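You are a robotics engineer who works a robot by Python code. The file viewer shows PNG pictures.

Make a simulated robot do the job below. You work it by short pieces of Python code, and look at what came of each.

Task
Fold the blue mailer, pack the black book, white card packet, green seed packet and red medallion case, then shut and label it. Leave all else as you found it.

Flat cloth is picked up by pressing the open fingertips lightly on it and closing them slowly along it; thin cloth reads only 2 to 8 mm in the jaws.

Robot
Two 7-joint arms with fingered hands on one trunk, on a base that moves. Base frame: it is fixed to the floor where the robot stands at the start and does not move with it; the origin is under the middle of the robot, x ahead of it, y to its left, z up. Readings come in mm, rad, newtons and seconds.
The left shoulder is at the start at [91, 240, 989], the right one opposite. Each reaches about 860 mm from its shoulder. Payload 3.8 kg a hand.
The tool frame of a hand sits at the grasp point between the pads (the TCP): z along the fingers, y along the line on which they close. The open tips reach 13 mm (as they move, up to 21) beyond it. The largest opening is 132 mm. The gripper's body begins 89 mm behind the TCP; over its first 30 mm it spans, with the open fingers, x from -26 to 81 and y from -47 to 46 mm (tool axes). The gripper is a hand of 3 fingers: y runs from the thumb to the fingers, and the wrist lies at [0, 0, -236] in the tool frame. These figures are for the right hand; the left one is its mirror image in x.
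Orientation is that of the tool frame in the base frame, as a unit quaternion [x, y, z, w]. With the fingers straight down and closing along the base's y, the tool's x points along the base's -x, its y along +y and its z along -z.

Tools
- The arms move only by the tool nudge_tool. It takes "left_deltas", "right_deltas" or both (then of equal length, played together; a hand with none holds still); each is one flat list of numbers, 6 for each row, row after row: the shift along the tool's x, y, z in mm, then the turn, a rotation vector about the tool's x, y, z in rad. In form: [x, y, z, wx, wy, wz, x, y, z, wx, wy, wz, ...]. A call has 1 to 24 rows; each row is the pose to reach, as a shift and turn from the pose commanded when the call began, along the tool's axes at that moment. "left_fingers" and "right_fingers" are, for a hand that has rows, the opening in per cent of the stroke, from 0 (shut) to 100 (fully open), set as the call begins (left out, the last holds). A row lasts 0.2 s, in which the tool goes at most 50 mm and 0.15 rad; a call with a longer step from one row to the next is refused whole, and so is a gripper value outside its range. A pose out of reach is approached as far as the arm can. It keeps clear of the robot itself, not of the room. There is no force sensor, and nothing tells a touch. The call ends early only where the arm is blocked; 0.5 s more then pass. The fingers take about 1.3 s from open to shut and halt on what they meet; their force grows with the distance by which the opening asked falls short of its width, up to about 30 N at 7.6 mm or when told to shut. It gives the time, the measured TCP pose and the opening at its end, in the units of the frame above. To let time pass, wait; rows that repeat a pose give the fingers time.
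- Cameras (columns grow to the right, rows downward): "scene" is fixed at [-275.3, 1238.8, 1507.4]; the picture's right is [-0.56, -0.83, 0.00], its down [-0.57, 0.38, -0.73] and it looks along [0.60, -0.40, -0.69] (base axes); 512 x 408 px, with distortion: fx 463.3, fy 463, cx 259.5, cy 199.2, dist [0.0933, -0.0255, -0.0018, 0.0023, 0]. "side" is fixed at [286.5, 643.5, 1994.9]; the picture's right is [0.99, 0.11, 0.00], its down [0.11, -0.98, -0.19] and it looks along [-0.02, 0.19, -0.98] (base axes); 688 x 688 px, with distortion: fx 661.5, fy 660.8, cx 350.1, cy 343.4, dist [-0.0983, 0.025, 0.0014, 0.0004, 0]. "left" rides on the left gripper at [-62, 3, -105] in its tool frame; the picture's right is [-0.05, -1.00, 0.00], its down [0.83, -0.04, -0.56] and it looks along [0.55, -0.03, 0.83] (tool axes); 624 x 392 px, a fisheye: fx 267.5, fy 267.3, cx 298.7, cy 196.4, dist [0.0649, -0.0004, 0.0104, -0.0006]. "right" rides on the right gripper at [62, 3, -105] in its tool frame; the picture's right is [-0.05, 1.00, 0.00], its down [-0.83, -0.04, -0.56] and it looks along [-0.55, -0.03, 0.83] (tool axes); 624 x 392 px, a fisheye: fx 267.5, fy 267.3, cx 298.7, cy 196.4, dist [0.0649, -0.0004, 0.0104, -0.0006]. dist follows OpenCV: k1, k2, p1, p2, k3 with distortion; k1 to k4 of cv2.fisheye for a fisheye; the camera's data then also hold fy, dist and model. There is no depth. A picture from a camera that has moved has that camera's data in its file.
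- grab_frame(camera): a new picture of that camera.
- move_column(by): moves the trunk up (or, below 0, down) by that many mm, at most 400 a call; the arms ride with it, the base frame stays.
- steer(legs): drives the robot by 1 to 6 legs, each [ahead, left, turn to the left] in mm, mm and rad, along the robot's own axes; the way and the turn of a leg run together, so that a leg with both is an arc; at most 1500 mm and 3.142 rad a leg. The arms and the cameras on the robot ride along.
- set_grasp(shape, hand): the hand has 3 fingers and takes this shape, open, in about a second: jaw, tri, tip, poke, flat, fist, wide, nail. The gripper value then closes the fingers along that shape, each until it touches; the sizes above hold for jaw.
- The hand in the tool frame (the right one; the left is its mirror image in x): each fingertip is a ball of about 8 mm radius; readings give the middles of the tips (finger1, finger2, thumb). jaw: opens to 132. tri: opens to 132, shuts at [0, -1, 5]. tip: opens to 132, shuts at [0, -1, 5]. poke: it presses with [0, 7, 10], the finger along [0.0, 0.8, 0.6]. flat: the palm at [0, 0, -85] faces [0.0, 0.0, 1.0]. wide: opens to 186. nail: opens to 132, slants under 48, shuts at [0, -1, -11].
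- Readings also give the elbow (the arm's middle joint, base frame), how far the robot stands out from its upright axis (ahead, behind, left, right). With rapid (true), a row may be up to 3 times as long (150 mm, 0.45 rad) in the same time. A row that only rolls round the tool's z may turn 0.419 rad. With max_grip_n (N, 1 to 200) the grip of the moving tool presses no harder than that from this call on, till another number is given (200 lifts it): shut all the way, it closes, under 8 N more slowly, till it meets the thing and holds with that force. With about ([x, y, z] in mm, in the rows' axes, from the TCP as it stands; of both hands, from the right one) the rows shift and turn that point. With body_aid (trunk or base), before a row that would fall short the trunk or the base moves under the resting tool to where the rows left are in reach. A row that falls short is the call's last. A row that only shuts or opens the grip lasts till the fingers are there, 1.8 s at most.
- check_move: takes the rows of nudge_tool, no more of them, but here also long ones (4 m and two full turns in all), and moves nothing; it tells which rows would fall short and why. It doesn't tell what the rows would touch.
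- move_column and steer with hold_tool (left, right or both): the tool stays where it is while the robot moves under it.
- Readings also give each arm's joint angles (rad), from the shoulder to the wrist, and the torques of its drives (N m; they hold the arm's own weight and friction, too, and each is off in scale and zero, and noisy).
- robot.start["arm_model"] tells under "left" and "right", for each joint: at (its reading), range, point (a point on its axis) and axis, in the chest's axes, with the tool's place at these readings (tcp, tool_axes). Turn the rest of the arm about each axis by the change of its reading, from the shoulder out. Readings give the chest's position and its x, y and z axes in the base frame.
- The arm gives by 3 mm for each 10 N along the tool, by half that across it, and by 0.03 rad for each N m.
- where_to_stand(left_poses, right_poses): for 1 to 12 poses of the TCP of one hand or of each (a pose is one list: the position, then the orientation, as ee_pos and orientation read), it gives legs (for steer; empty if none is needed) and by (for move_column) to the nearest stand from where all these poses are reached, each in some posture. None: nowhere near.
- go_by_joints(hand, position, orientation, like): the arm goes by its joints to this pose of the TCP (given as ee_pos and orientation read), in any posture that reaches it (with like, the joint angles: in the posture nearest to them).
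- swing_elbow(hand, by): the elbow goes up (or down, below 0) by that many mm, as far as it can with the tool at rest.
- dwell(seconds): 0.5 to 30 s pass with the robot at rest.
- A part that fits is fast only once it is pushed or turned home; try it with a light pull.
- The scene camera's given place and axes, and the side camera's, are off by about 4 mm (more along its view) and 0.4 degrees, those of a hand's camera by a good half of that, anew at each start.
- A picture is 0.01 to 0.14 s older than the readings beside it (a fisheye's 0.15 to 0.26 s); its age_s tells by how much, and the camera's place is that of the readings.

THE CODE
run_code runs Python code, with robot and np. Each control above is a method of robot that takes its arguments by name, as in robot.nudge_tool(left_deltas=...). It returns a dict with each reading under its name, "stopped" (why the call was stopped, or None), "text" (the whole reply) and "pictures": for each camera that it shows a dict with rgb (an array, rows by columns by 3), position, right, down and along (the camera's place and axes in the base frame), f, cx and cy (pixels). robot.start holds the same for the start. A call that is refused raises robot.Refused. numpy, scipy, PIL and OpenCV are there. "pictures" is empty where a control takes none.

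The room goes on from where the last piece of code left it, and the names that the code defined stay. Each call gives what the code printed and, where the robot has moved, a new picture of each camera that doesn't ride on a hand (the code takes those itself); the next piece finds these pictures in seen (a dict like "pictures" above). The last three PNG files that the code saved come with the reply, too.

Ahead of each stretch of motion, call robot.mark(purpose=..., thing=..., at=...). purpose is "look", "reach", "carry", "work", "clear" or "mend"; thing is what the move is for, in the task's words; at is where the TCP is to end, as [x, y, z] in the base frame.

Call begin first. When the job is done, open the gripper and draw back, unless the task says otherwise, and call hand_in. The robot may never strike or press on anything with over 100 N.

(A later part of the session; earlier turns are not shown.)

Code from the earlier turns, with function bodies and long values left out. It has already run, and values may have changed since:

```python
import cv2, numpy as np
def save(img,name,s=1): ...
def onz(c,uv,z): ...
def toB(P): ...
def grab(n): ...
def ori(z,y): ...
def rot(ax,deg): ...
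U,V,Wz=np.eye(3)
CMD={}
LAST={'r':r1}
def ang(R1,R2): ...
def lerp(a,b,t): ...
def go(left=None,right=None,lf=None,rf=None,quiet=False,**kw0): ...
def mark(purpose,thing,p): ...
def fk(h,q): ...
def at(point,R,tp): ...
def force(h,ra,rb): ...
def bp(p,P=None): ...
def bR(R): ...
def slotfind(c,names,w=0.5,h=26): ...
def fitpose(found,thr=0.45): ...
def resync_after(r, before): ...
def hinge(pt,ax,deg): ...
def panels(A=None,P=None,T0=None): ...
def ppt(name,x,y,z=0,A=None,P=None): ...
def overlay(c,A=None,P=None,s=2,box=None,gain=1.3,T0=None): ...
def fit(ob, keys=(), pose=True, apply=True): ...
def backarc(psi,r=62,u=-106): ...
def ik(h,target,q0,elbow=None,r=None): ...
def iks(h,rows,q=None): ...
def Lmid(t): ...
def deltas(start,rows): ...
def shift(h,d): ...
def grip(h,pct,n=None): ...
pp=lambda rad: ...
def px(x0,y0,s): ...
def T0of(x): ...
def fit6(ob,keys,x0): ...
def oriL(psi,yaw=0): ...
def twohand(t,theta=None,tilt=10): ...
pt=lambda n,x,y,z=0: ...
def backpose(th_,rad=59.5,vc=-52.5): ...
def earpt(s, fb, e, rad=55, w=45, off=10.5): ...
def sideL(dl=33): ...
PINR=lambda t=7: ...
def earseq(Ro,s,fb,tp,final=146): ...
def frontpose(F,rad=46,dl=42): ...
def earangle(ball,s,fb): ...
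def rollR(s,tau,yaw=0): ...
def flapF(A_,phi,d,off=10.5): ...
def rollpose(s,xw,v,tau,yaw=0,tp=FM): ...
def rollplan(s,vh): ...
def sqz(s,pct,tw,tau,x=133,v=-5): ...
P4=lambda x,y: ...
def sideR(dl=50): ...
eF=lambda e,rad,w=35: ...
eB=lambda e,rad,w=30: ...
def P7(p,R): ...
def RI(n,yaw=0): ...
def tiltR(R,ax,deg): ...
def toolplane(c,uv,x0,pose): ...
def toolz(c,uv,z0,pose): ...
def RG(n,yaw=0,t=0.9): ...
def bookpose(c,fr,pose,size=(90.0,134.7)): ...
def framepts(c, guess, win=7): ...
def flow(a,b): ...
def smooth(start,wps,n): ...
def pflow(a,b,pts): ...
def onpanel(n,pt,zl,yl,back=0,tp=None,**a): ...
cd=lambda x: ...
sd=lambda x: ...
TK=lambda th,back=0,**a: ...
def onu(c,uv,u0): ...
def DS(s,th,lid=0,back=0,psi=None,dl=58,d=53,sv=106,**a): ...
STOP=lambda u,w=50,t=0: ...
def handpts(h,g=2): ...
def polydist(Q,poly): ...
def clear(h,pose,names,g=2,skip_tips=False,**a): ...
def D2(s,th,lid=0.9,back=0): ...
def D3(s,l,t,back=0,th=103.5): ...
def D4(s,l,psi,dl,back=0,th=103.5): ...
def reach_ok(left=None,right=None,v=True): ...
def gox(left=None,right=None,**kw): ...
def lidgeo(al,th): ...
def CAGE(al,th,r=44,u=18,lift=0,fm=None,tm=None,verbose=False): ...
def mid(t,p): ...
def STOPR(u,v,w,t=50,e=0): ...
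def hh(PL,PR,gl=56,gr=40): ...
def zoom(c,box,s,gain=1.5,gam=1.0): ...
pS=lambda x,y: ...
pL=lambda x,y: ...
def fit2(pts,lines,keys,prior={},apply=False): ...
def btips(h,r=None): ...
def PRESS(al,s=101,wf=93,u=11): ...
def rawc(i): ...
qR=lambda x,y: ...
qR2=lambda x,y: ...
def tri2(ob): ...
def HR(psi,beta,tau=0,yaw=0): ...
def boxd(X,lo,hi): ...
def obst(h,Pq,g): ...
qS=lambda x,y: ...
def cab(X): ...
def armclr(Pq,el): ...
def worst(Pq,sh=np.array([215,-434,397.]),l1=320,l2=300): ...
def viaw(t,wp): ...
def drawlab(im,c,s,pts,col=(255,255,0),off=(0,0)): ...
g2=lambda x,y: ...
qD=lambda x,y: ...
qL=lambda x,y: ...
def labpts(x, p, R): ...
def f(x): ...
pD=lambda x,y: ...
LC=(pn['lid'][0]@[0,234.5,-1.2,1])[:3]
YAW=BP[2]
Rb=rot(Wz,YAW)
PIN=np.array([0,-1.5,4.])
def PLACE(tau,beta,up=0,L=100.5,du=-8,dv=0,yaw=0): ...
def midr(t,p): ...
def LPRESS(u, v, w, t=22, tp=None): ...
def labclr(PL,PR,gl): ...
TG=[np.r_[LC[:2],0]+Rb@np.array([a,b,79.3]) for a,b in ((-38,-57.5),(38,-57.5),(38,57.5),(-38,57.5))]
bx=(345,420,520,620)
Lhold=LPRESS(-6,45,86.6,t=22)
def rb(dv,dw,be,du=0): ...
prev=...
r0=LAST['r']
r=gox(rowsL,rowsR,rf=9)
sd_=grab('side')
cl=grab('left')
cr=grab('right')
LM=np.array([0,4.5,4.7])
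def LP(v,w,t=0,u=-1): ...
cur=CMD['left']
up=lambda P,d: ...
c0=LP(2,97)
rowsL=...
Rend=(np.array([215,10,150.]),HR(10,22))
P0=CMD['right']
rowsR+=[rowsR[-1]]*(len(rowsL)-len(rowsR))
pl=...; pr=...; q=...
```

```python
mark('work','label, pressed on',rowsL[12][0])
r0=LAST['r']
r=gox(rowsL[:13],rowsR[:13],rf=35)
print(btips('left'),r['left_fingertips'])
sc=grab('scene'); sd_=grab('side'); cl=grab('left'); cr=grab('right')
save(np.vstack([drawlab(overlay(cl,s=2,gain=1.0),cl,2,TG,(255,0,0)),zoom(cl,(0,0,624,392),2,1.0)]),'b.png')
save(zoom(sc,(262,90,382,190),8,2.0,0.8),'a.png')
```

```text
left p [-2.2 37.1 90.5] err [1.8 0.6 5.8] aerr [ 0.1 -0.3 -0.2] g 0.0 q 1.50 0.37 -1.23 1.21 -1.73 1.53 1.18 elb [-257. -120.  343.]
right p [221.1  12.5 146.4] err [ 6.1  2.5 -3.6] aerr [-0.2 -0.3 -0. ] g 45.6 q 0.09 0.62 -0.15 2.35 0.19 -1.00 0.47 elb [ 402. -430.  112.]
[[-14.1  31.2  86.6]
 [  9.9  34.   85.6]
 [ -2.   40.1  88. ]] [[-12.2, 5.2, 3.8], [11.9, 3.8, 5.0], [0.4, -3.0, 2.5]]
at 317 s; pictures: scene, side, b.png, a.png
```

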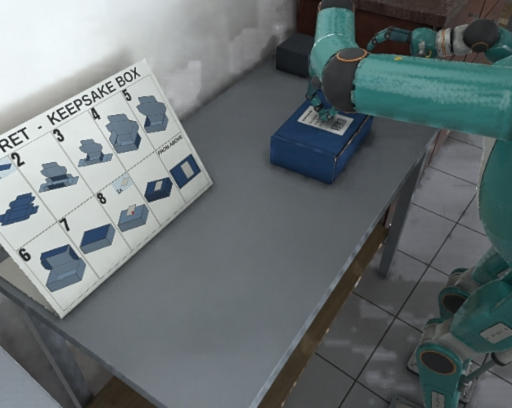

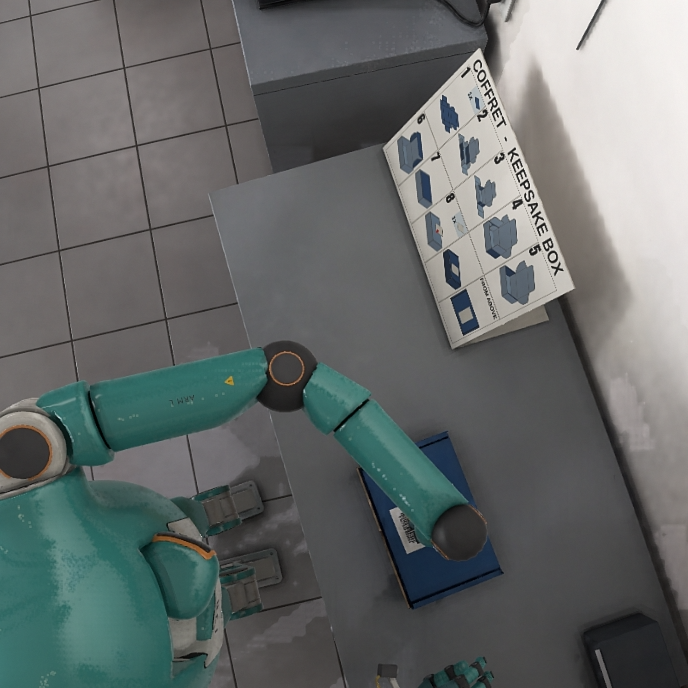

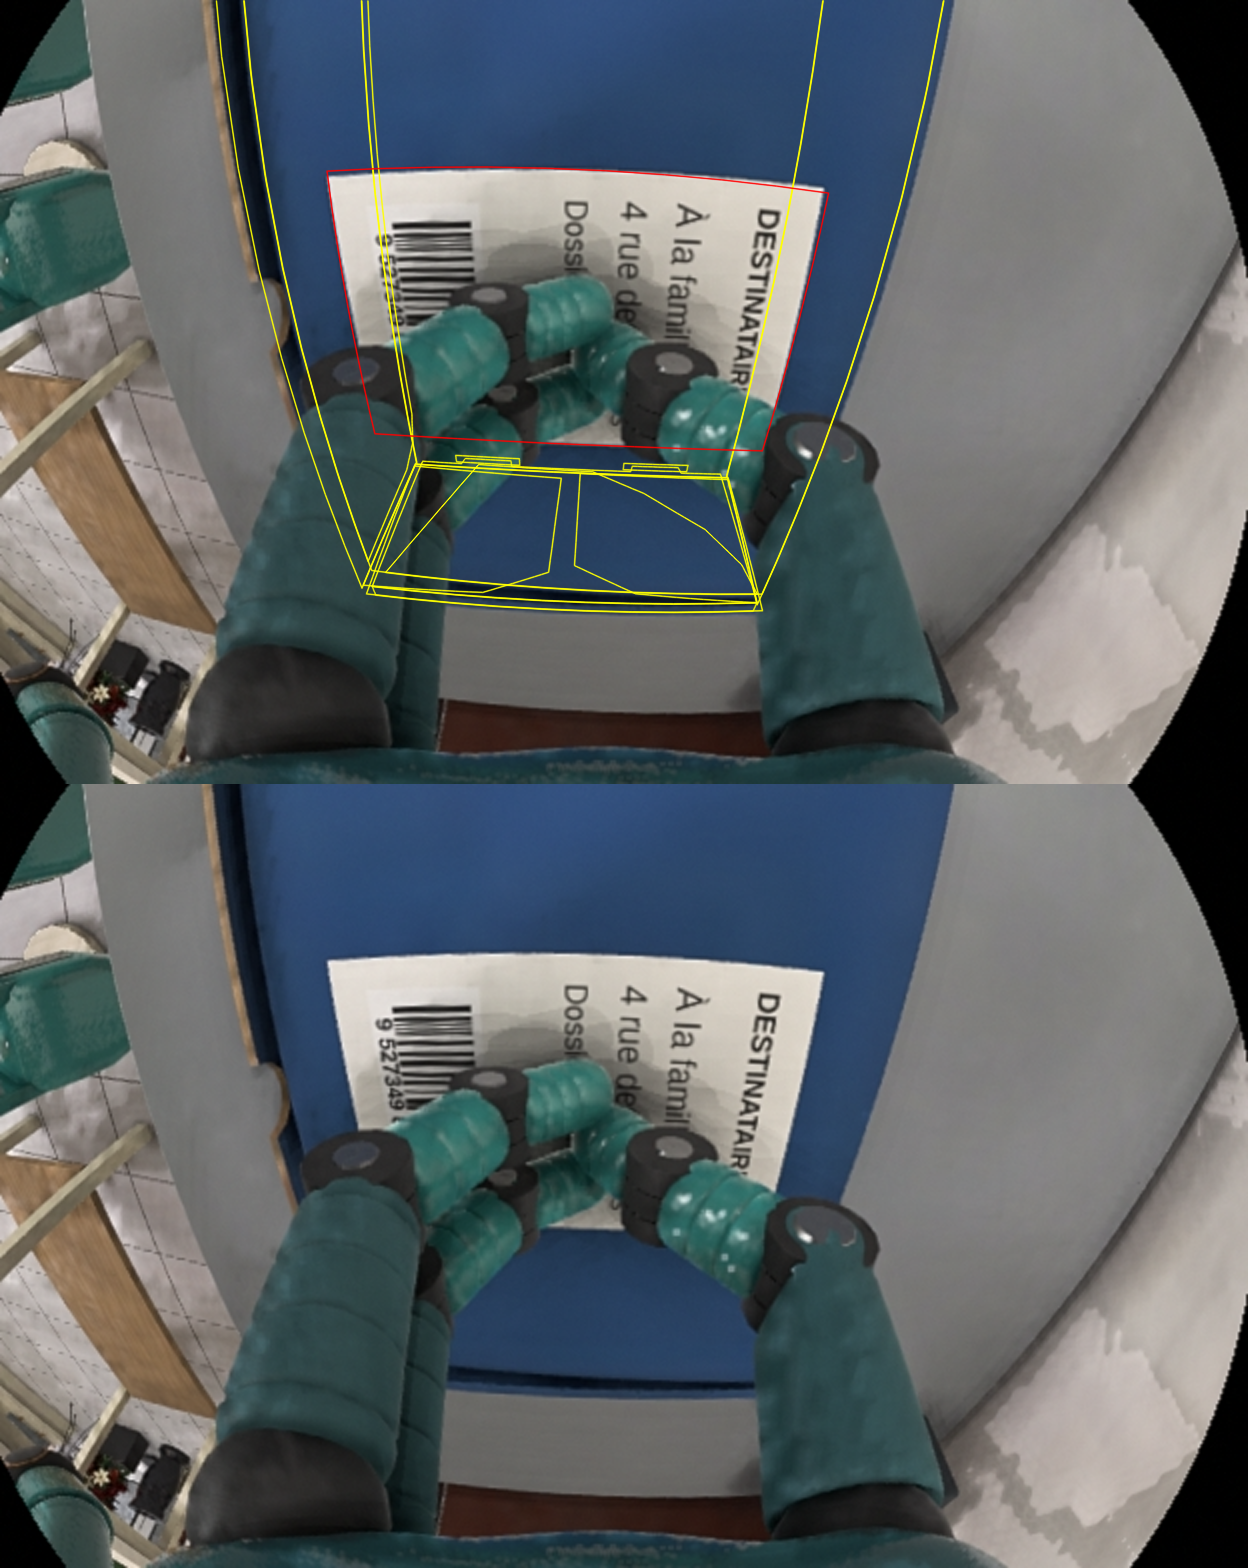

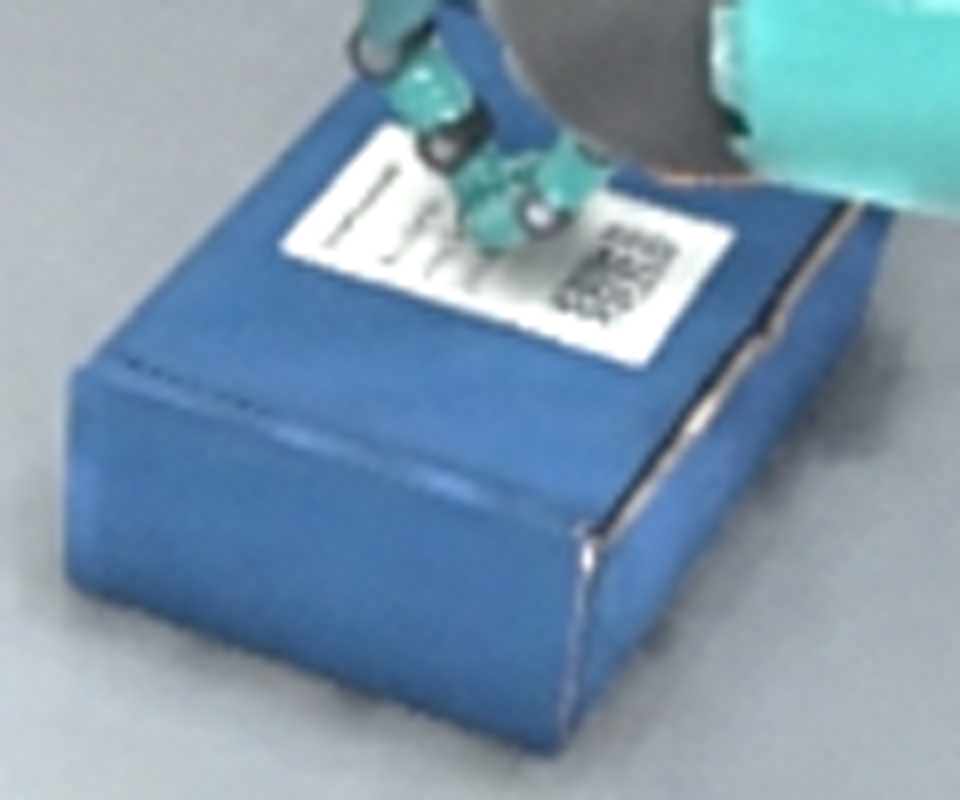

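```python
cl0=cl; sd0=sd_
rowsL=[LP(2,82.5),LP(0,83),LP(-4,83),LP(-8,83),LP(-10,83)]
mark('work','label, stroked on',rowsL[-1][0])
r=gox(rowsL,None)
print(btips('left'),r['left_fingertips'])
sc=grab('scene'); sd_=grab('side'); cl=grab('left')
save(np.vstack([drawlab(overlay(c,s=2,gain=1.0),c,2,TG,(255,0,0)) for c in (cl0,cl)]),'b.png')
save(np.hstack([zoom(c,(350,450,450,620),6,1.4,0.8) for c in (sd0,sd_)]),'a.png')
```

```text
left p [-2.  25.8 90. ] err [1.3 1.3 2.3] aerr [0.1 0.1 0.1] g 0.0 q 1.50 0.39 -1.23 1.28 -1.74 1.54 1.23 elb [-268. -116.  340.]
right p [219.8  12.6 147.8] err [ 4.8  2.6 -2.2] aerr [-0.1 -0.3  0. ] g 45.6 q 0.09 0.62 -0.15 2.35 0.19 -1.00 0.47 elb [ 402. -430.  112.]
[[-13.9  19.9  86.2]
 [ 10.3  23.8  84.7]
 [ -1.8  28.8  87.5]] [[-12.2, 5.2, 3.8], [12.2, 2.8, 5.3], [0.4, -3.0, 2.5]]
at 318 s; pictures: scene, side, b.png, a.png
```

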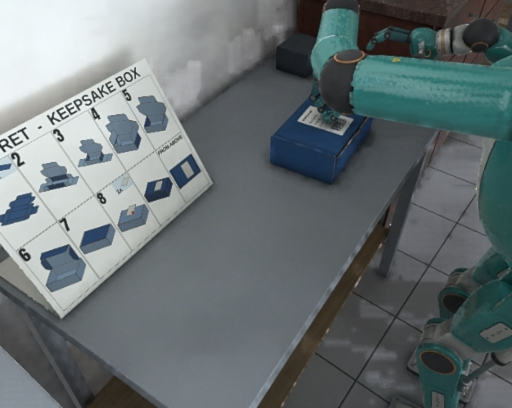

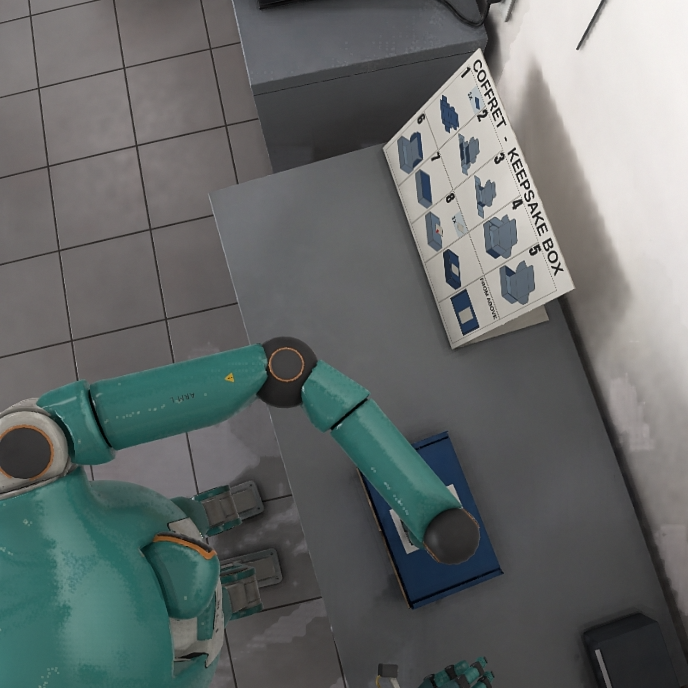

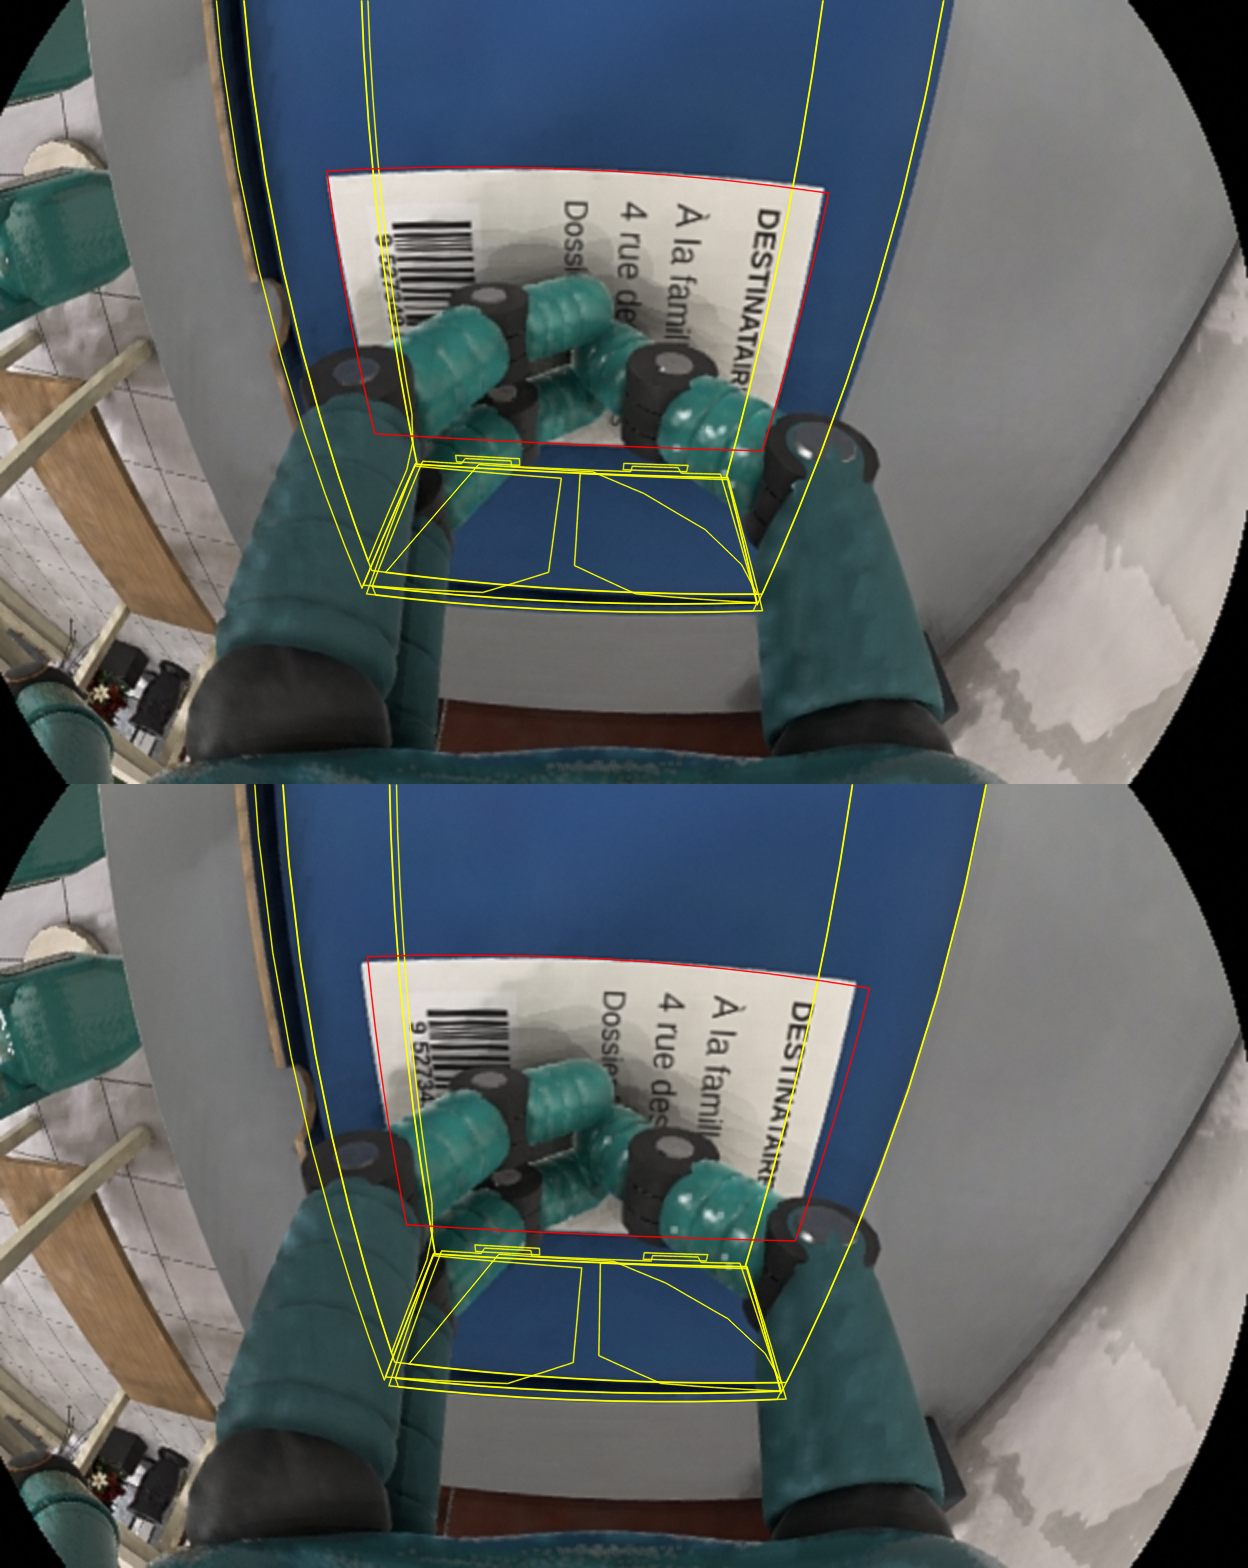

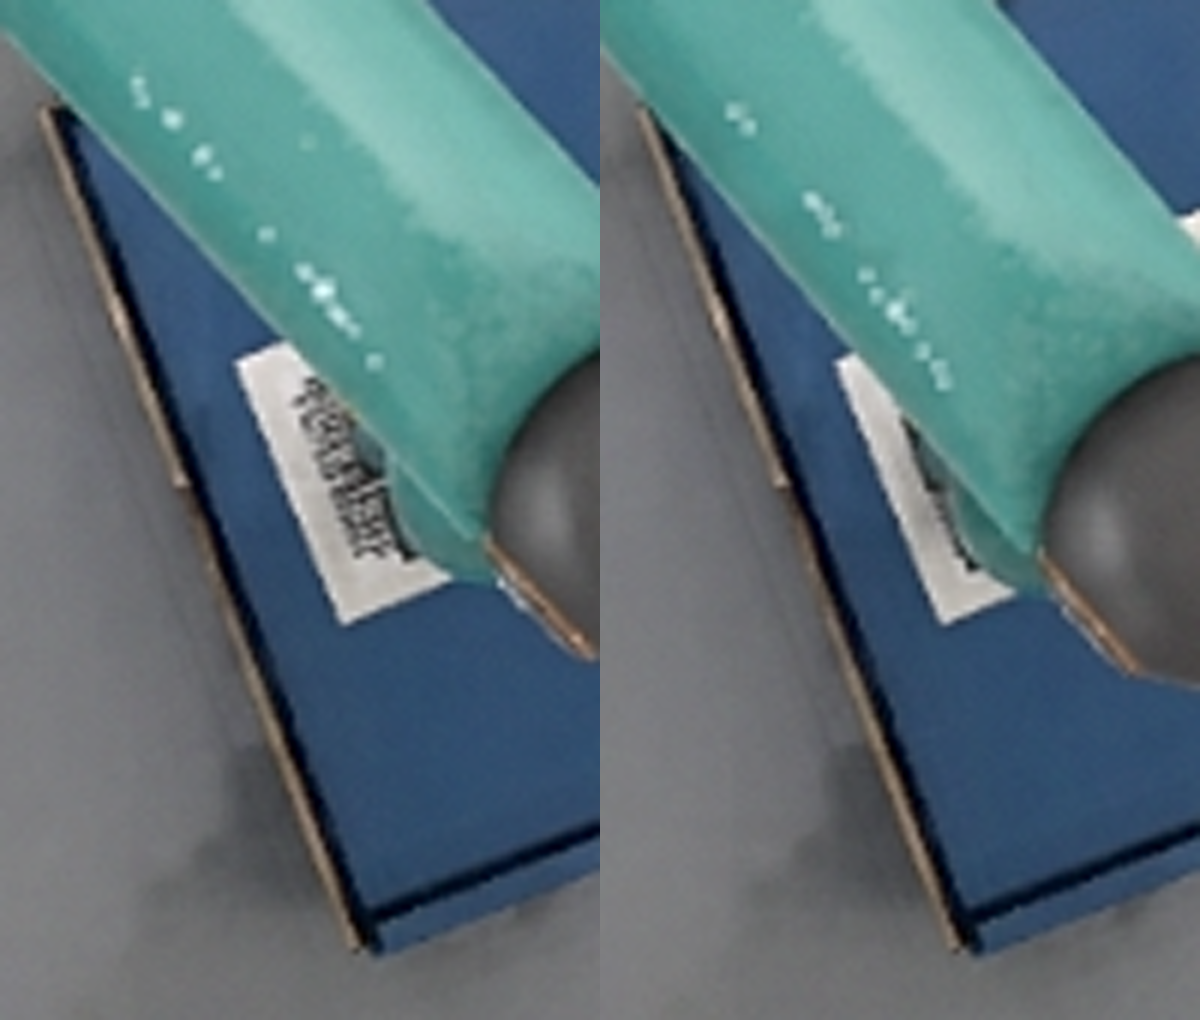

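```python
rowsL=[LP(-16,82.8),LP(-26,82.5),LP(-36,82.3),LP(-43,82.2),LP(-44,80.5),LP(-44,79.5),LP(-44,79.5)]
mark('work','label, near end pressed on',rowsL[-1][0])
r=gox(rowsL,None)
print(btips('left'))
P0=CMD['left']
Lend=(np.array([-215,-15,185.]),rot(V,-20)@ori((0,0,-1),(0,-1,0)))
rowsL=smooth(P0,[up(P0,45),Lend],11)
print([obst('left',a,50)['box'] for a in rowsL],max(np.linalg.norm(a[0]-b[0]) for a,b in zip([P0]+rowsL,rowsL)))
mark('clear','labelled blue mailer',Lend[0])
assert 'every row' in reach_ok(rowsL,None,v=False)
r=go(rowsL[:3],None,quiet=True)
r=go(rowsL[3:],None,lf=60,max_grip_n=200)
sc=grab('scene'); sd_=grab('side'); cl=grab('left'); cr=grab('right')
save(drawlab(zoom(sd_,bx,6,1.5,0.8),sd_,6,TG,(255,0,0),off=bx[:2]),'a.png')
save(np.vstack([zoom(c,(0,0,624,392),2,1.1) for c in (cl,cr)]),'b.png')
save(zoom(sc,(250,20,410,190),6,1.8,0.8),'c.png')
```

```text
left p [ 0.3 -8.3 89.8] err [1.7 1.1 5.6] aerr [0.1 0.1 0.1] g 0.0 q 1.48 0.42 -1.24 1.44 -1.75 1.55 1.35 elb [-278. -118.  336.]
right p [219.6  12.4 147.9] err [ 4.6  2.4 -2.1] aerr [-0.1 -0.3  0. ] g 45.6 q 0.09 0.62 -0.15 2.35 0.19 -1.00 0.47 elb [ 402. -430.  112.]
[[-11.5 -14.2  86. ]
 [ 12.7 -10.4  84.5]
 [  0.6  -5.3  87.3]]
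[-2, 17, 38, 46, 54, 61, 70, 84, 102, 117, 122] 31.244905765934455
left p [-214.6  -13.9  186.5] err [0.4 1.1 1.5] aerr [ 0.  -0.  -0.2] g 78.6 q 1.19 1.17 -0.87 1.82 -1.39 1.44 0.88 elb [-503. -222.  367.]
right p [219.9  12.6 147.7] err [ 4.9  2.6 -2.3] aerr [-0.2 -0.4  0.1] g 45.6 q 0.09 0.62 -0.15 2.35 0.19 -1.00 0.47 elb [ 402. -430.  112.]
at 323 s; pictures: scene, side, a.png, b.png, c.png
```

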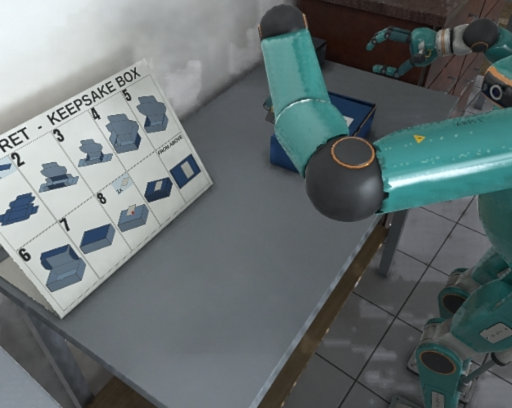

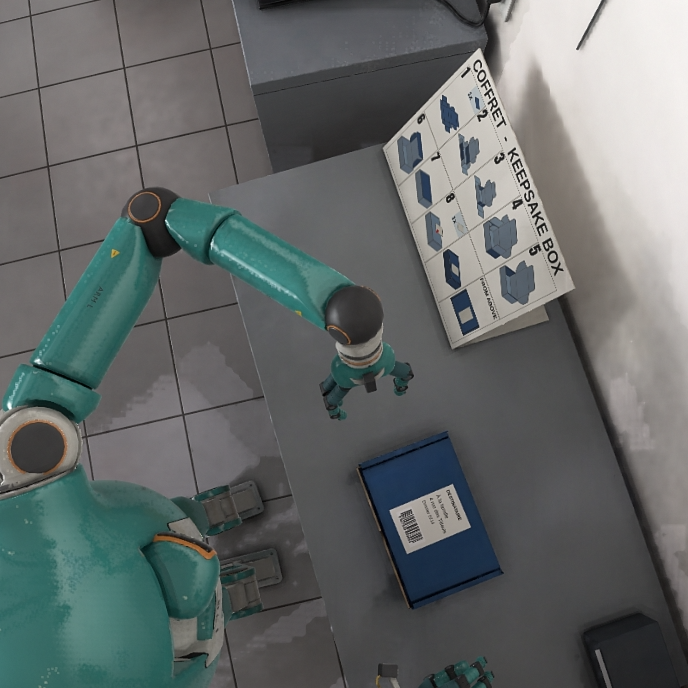

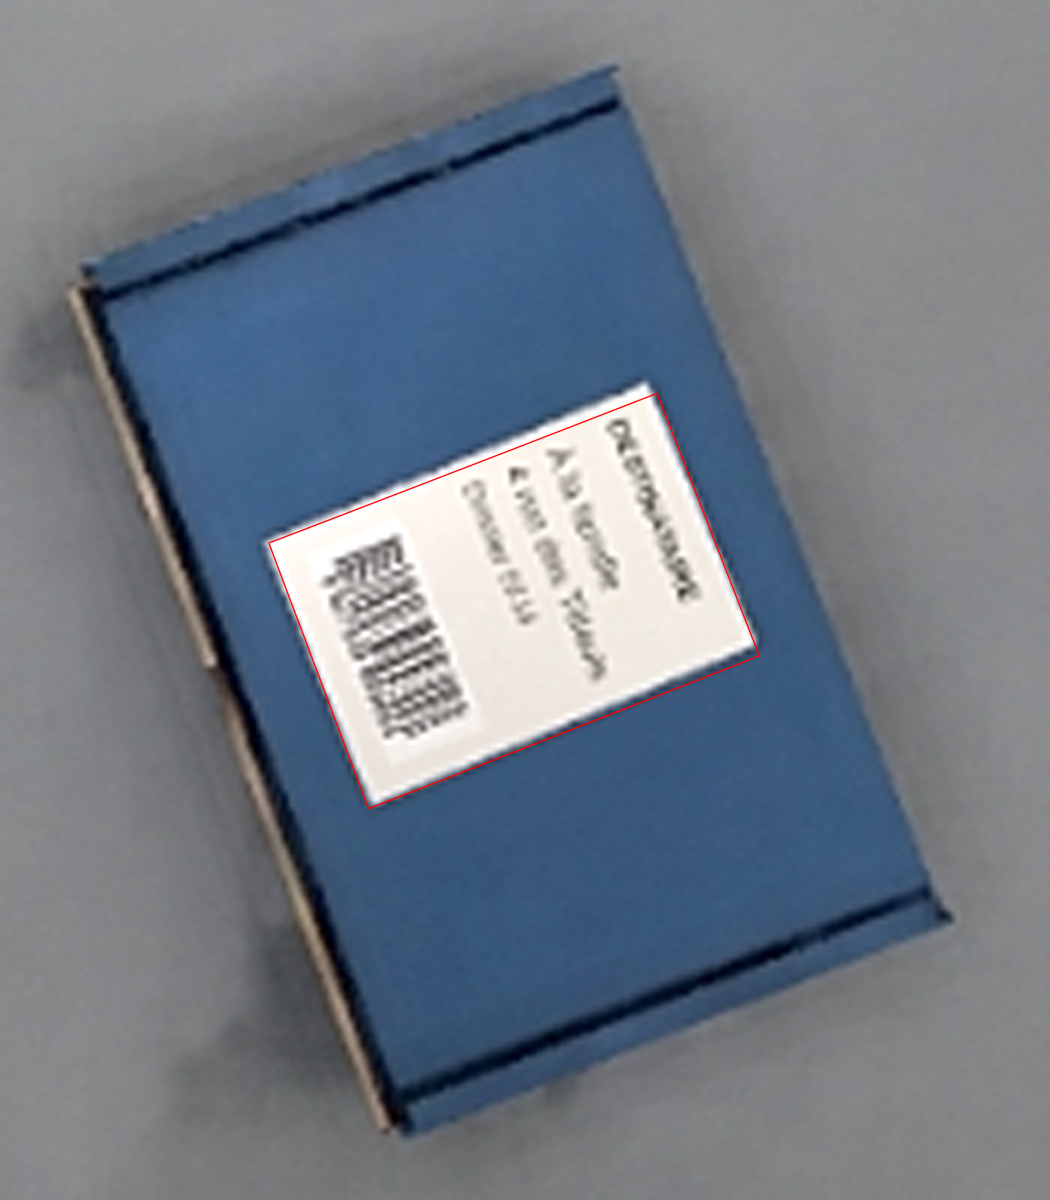

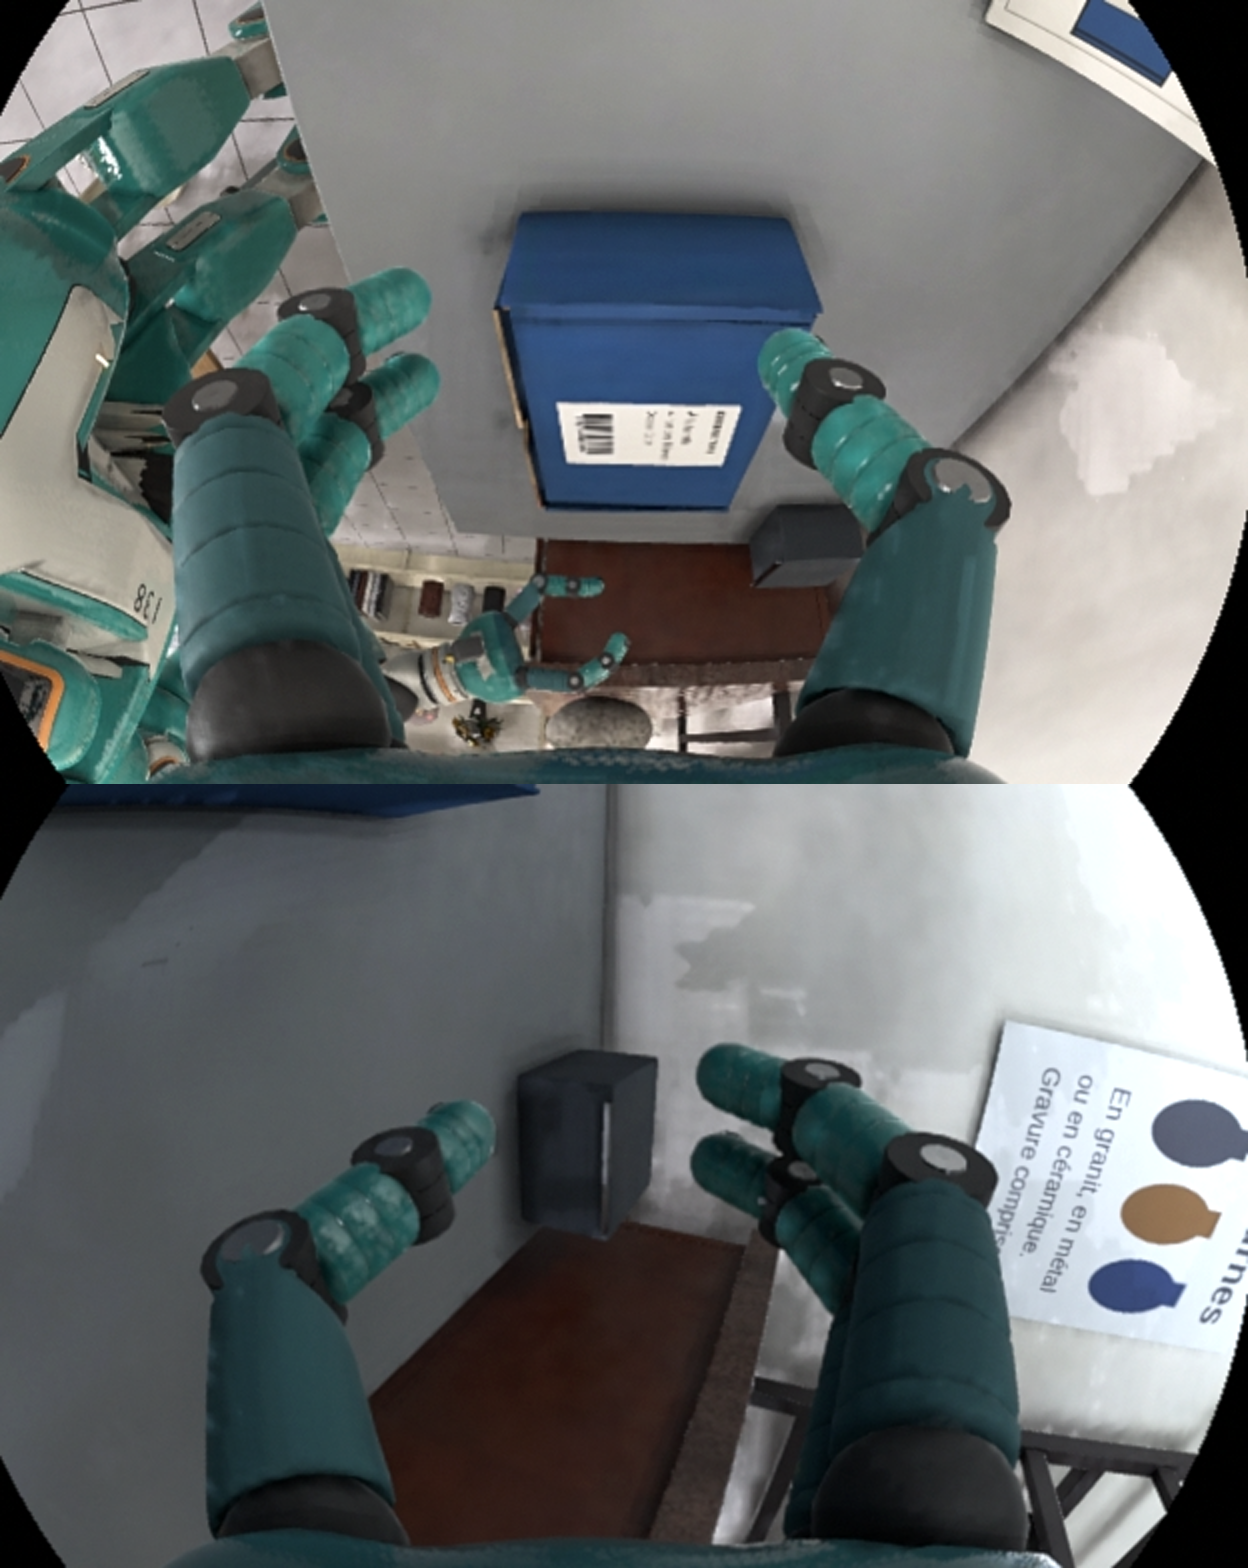

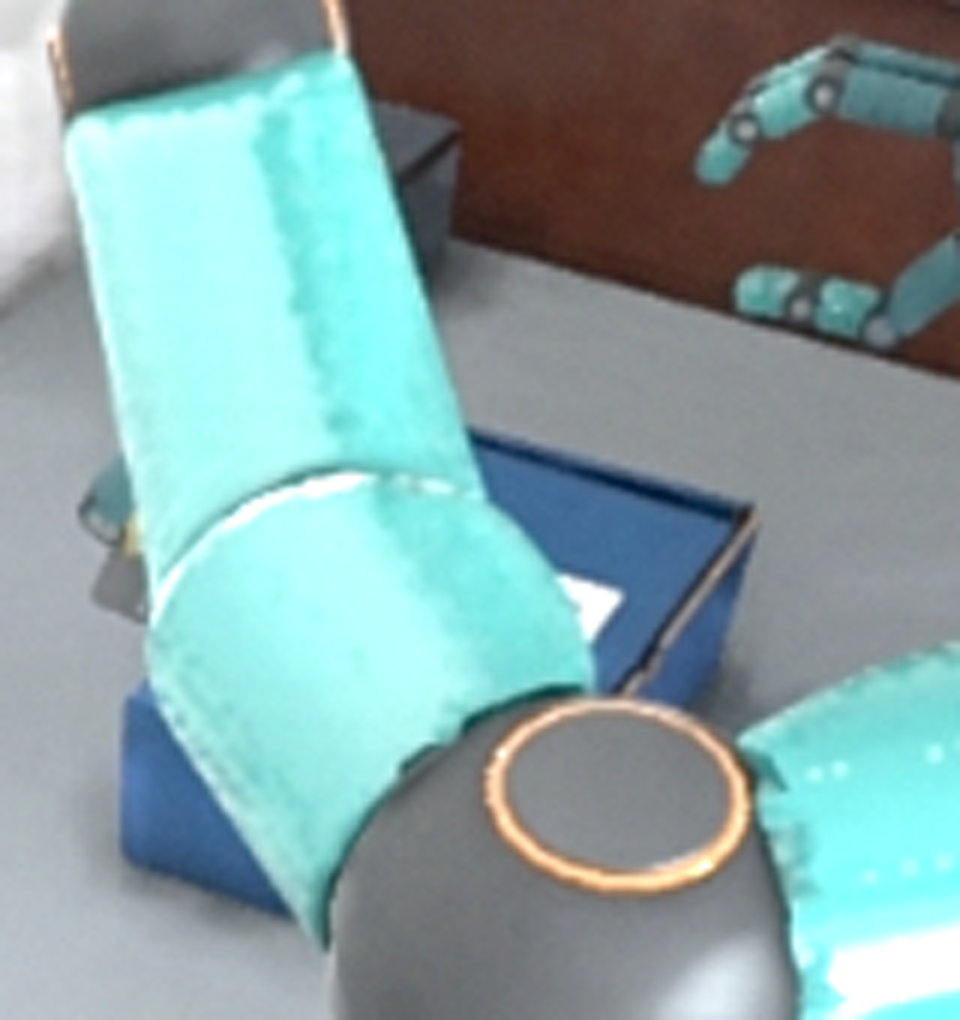

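```python
st=robot.start['pictures']; print(list(st.keys()))
a=st['side']['rgb']; b=sd_['rgb']
save(np.hstack([a,b]),'a.png')
a=st['scene']['rgb']; b=sc['rgb']
save(np.hstack([a,b]),'b.png',1.5)
c4=np.array([toB(onz(sd_,pD(*p),802+78.5)) for p in ((267,541),(648,380),(757,645),(370,806))]); print('label centre',c4.mean(0),'lid centre',LC)
c5=np.array([toB(onz(sd_,pD(*p),802+78.5)) for p in ((108,305),(622,108),(925,882),(400,1090))]); print('lid centre, same camera',c5.mean(0))
```

```text
['scene', 'right', 'left', 'side']
label centre [-4.5 30.1 78.5] lid centre [-2.6 30.1 77.5]
lid centre, same camera [-4.3 30.8 78.5]
at 323 s; pictures: a.png, b.png
```

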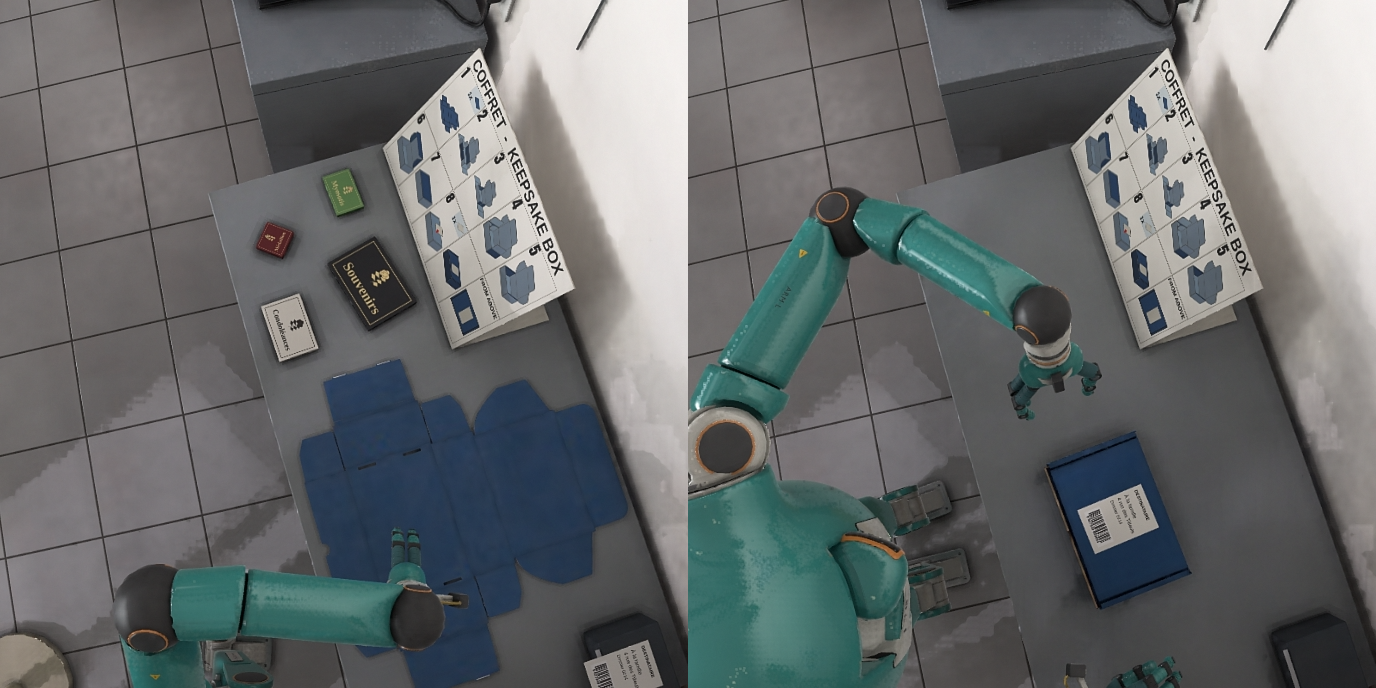

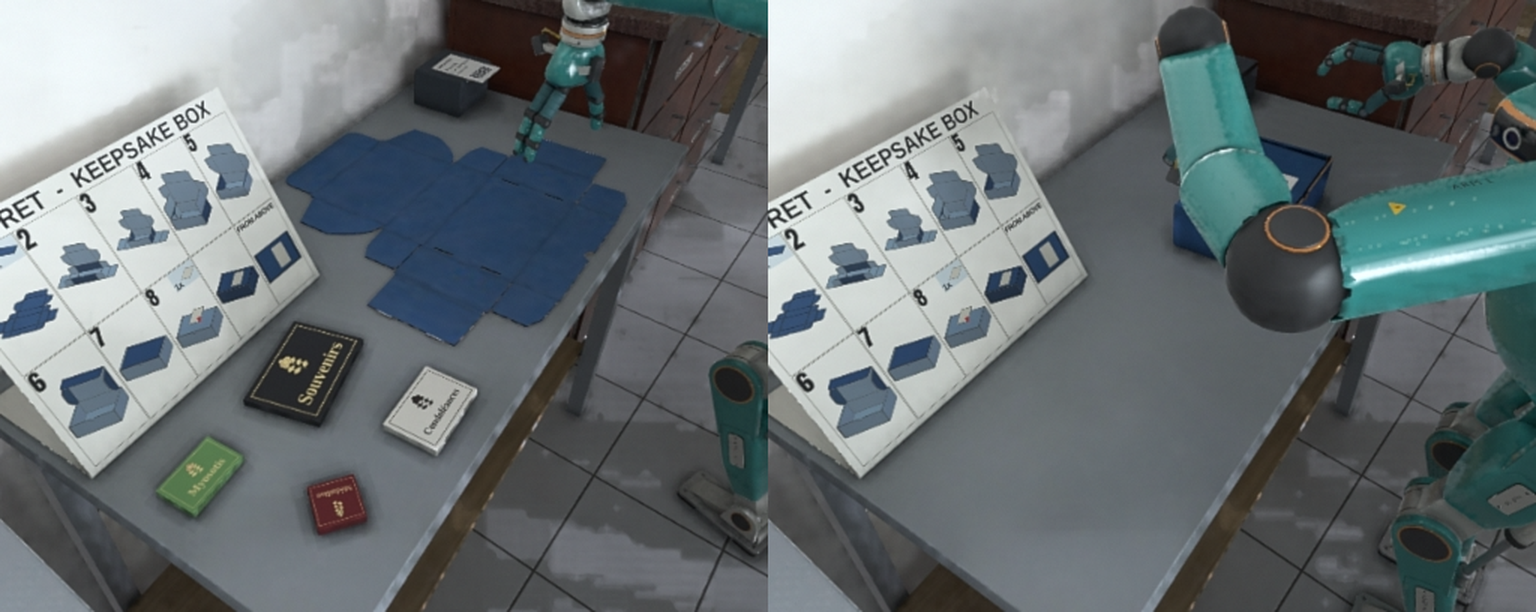

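Request:
hand_in()

```text
Handed in.
```

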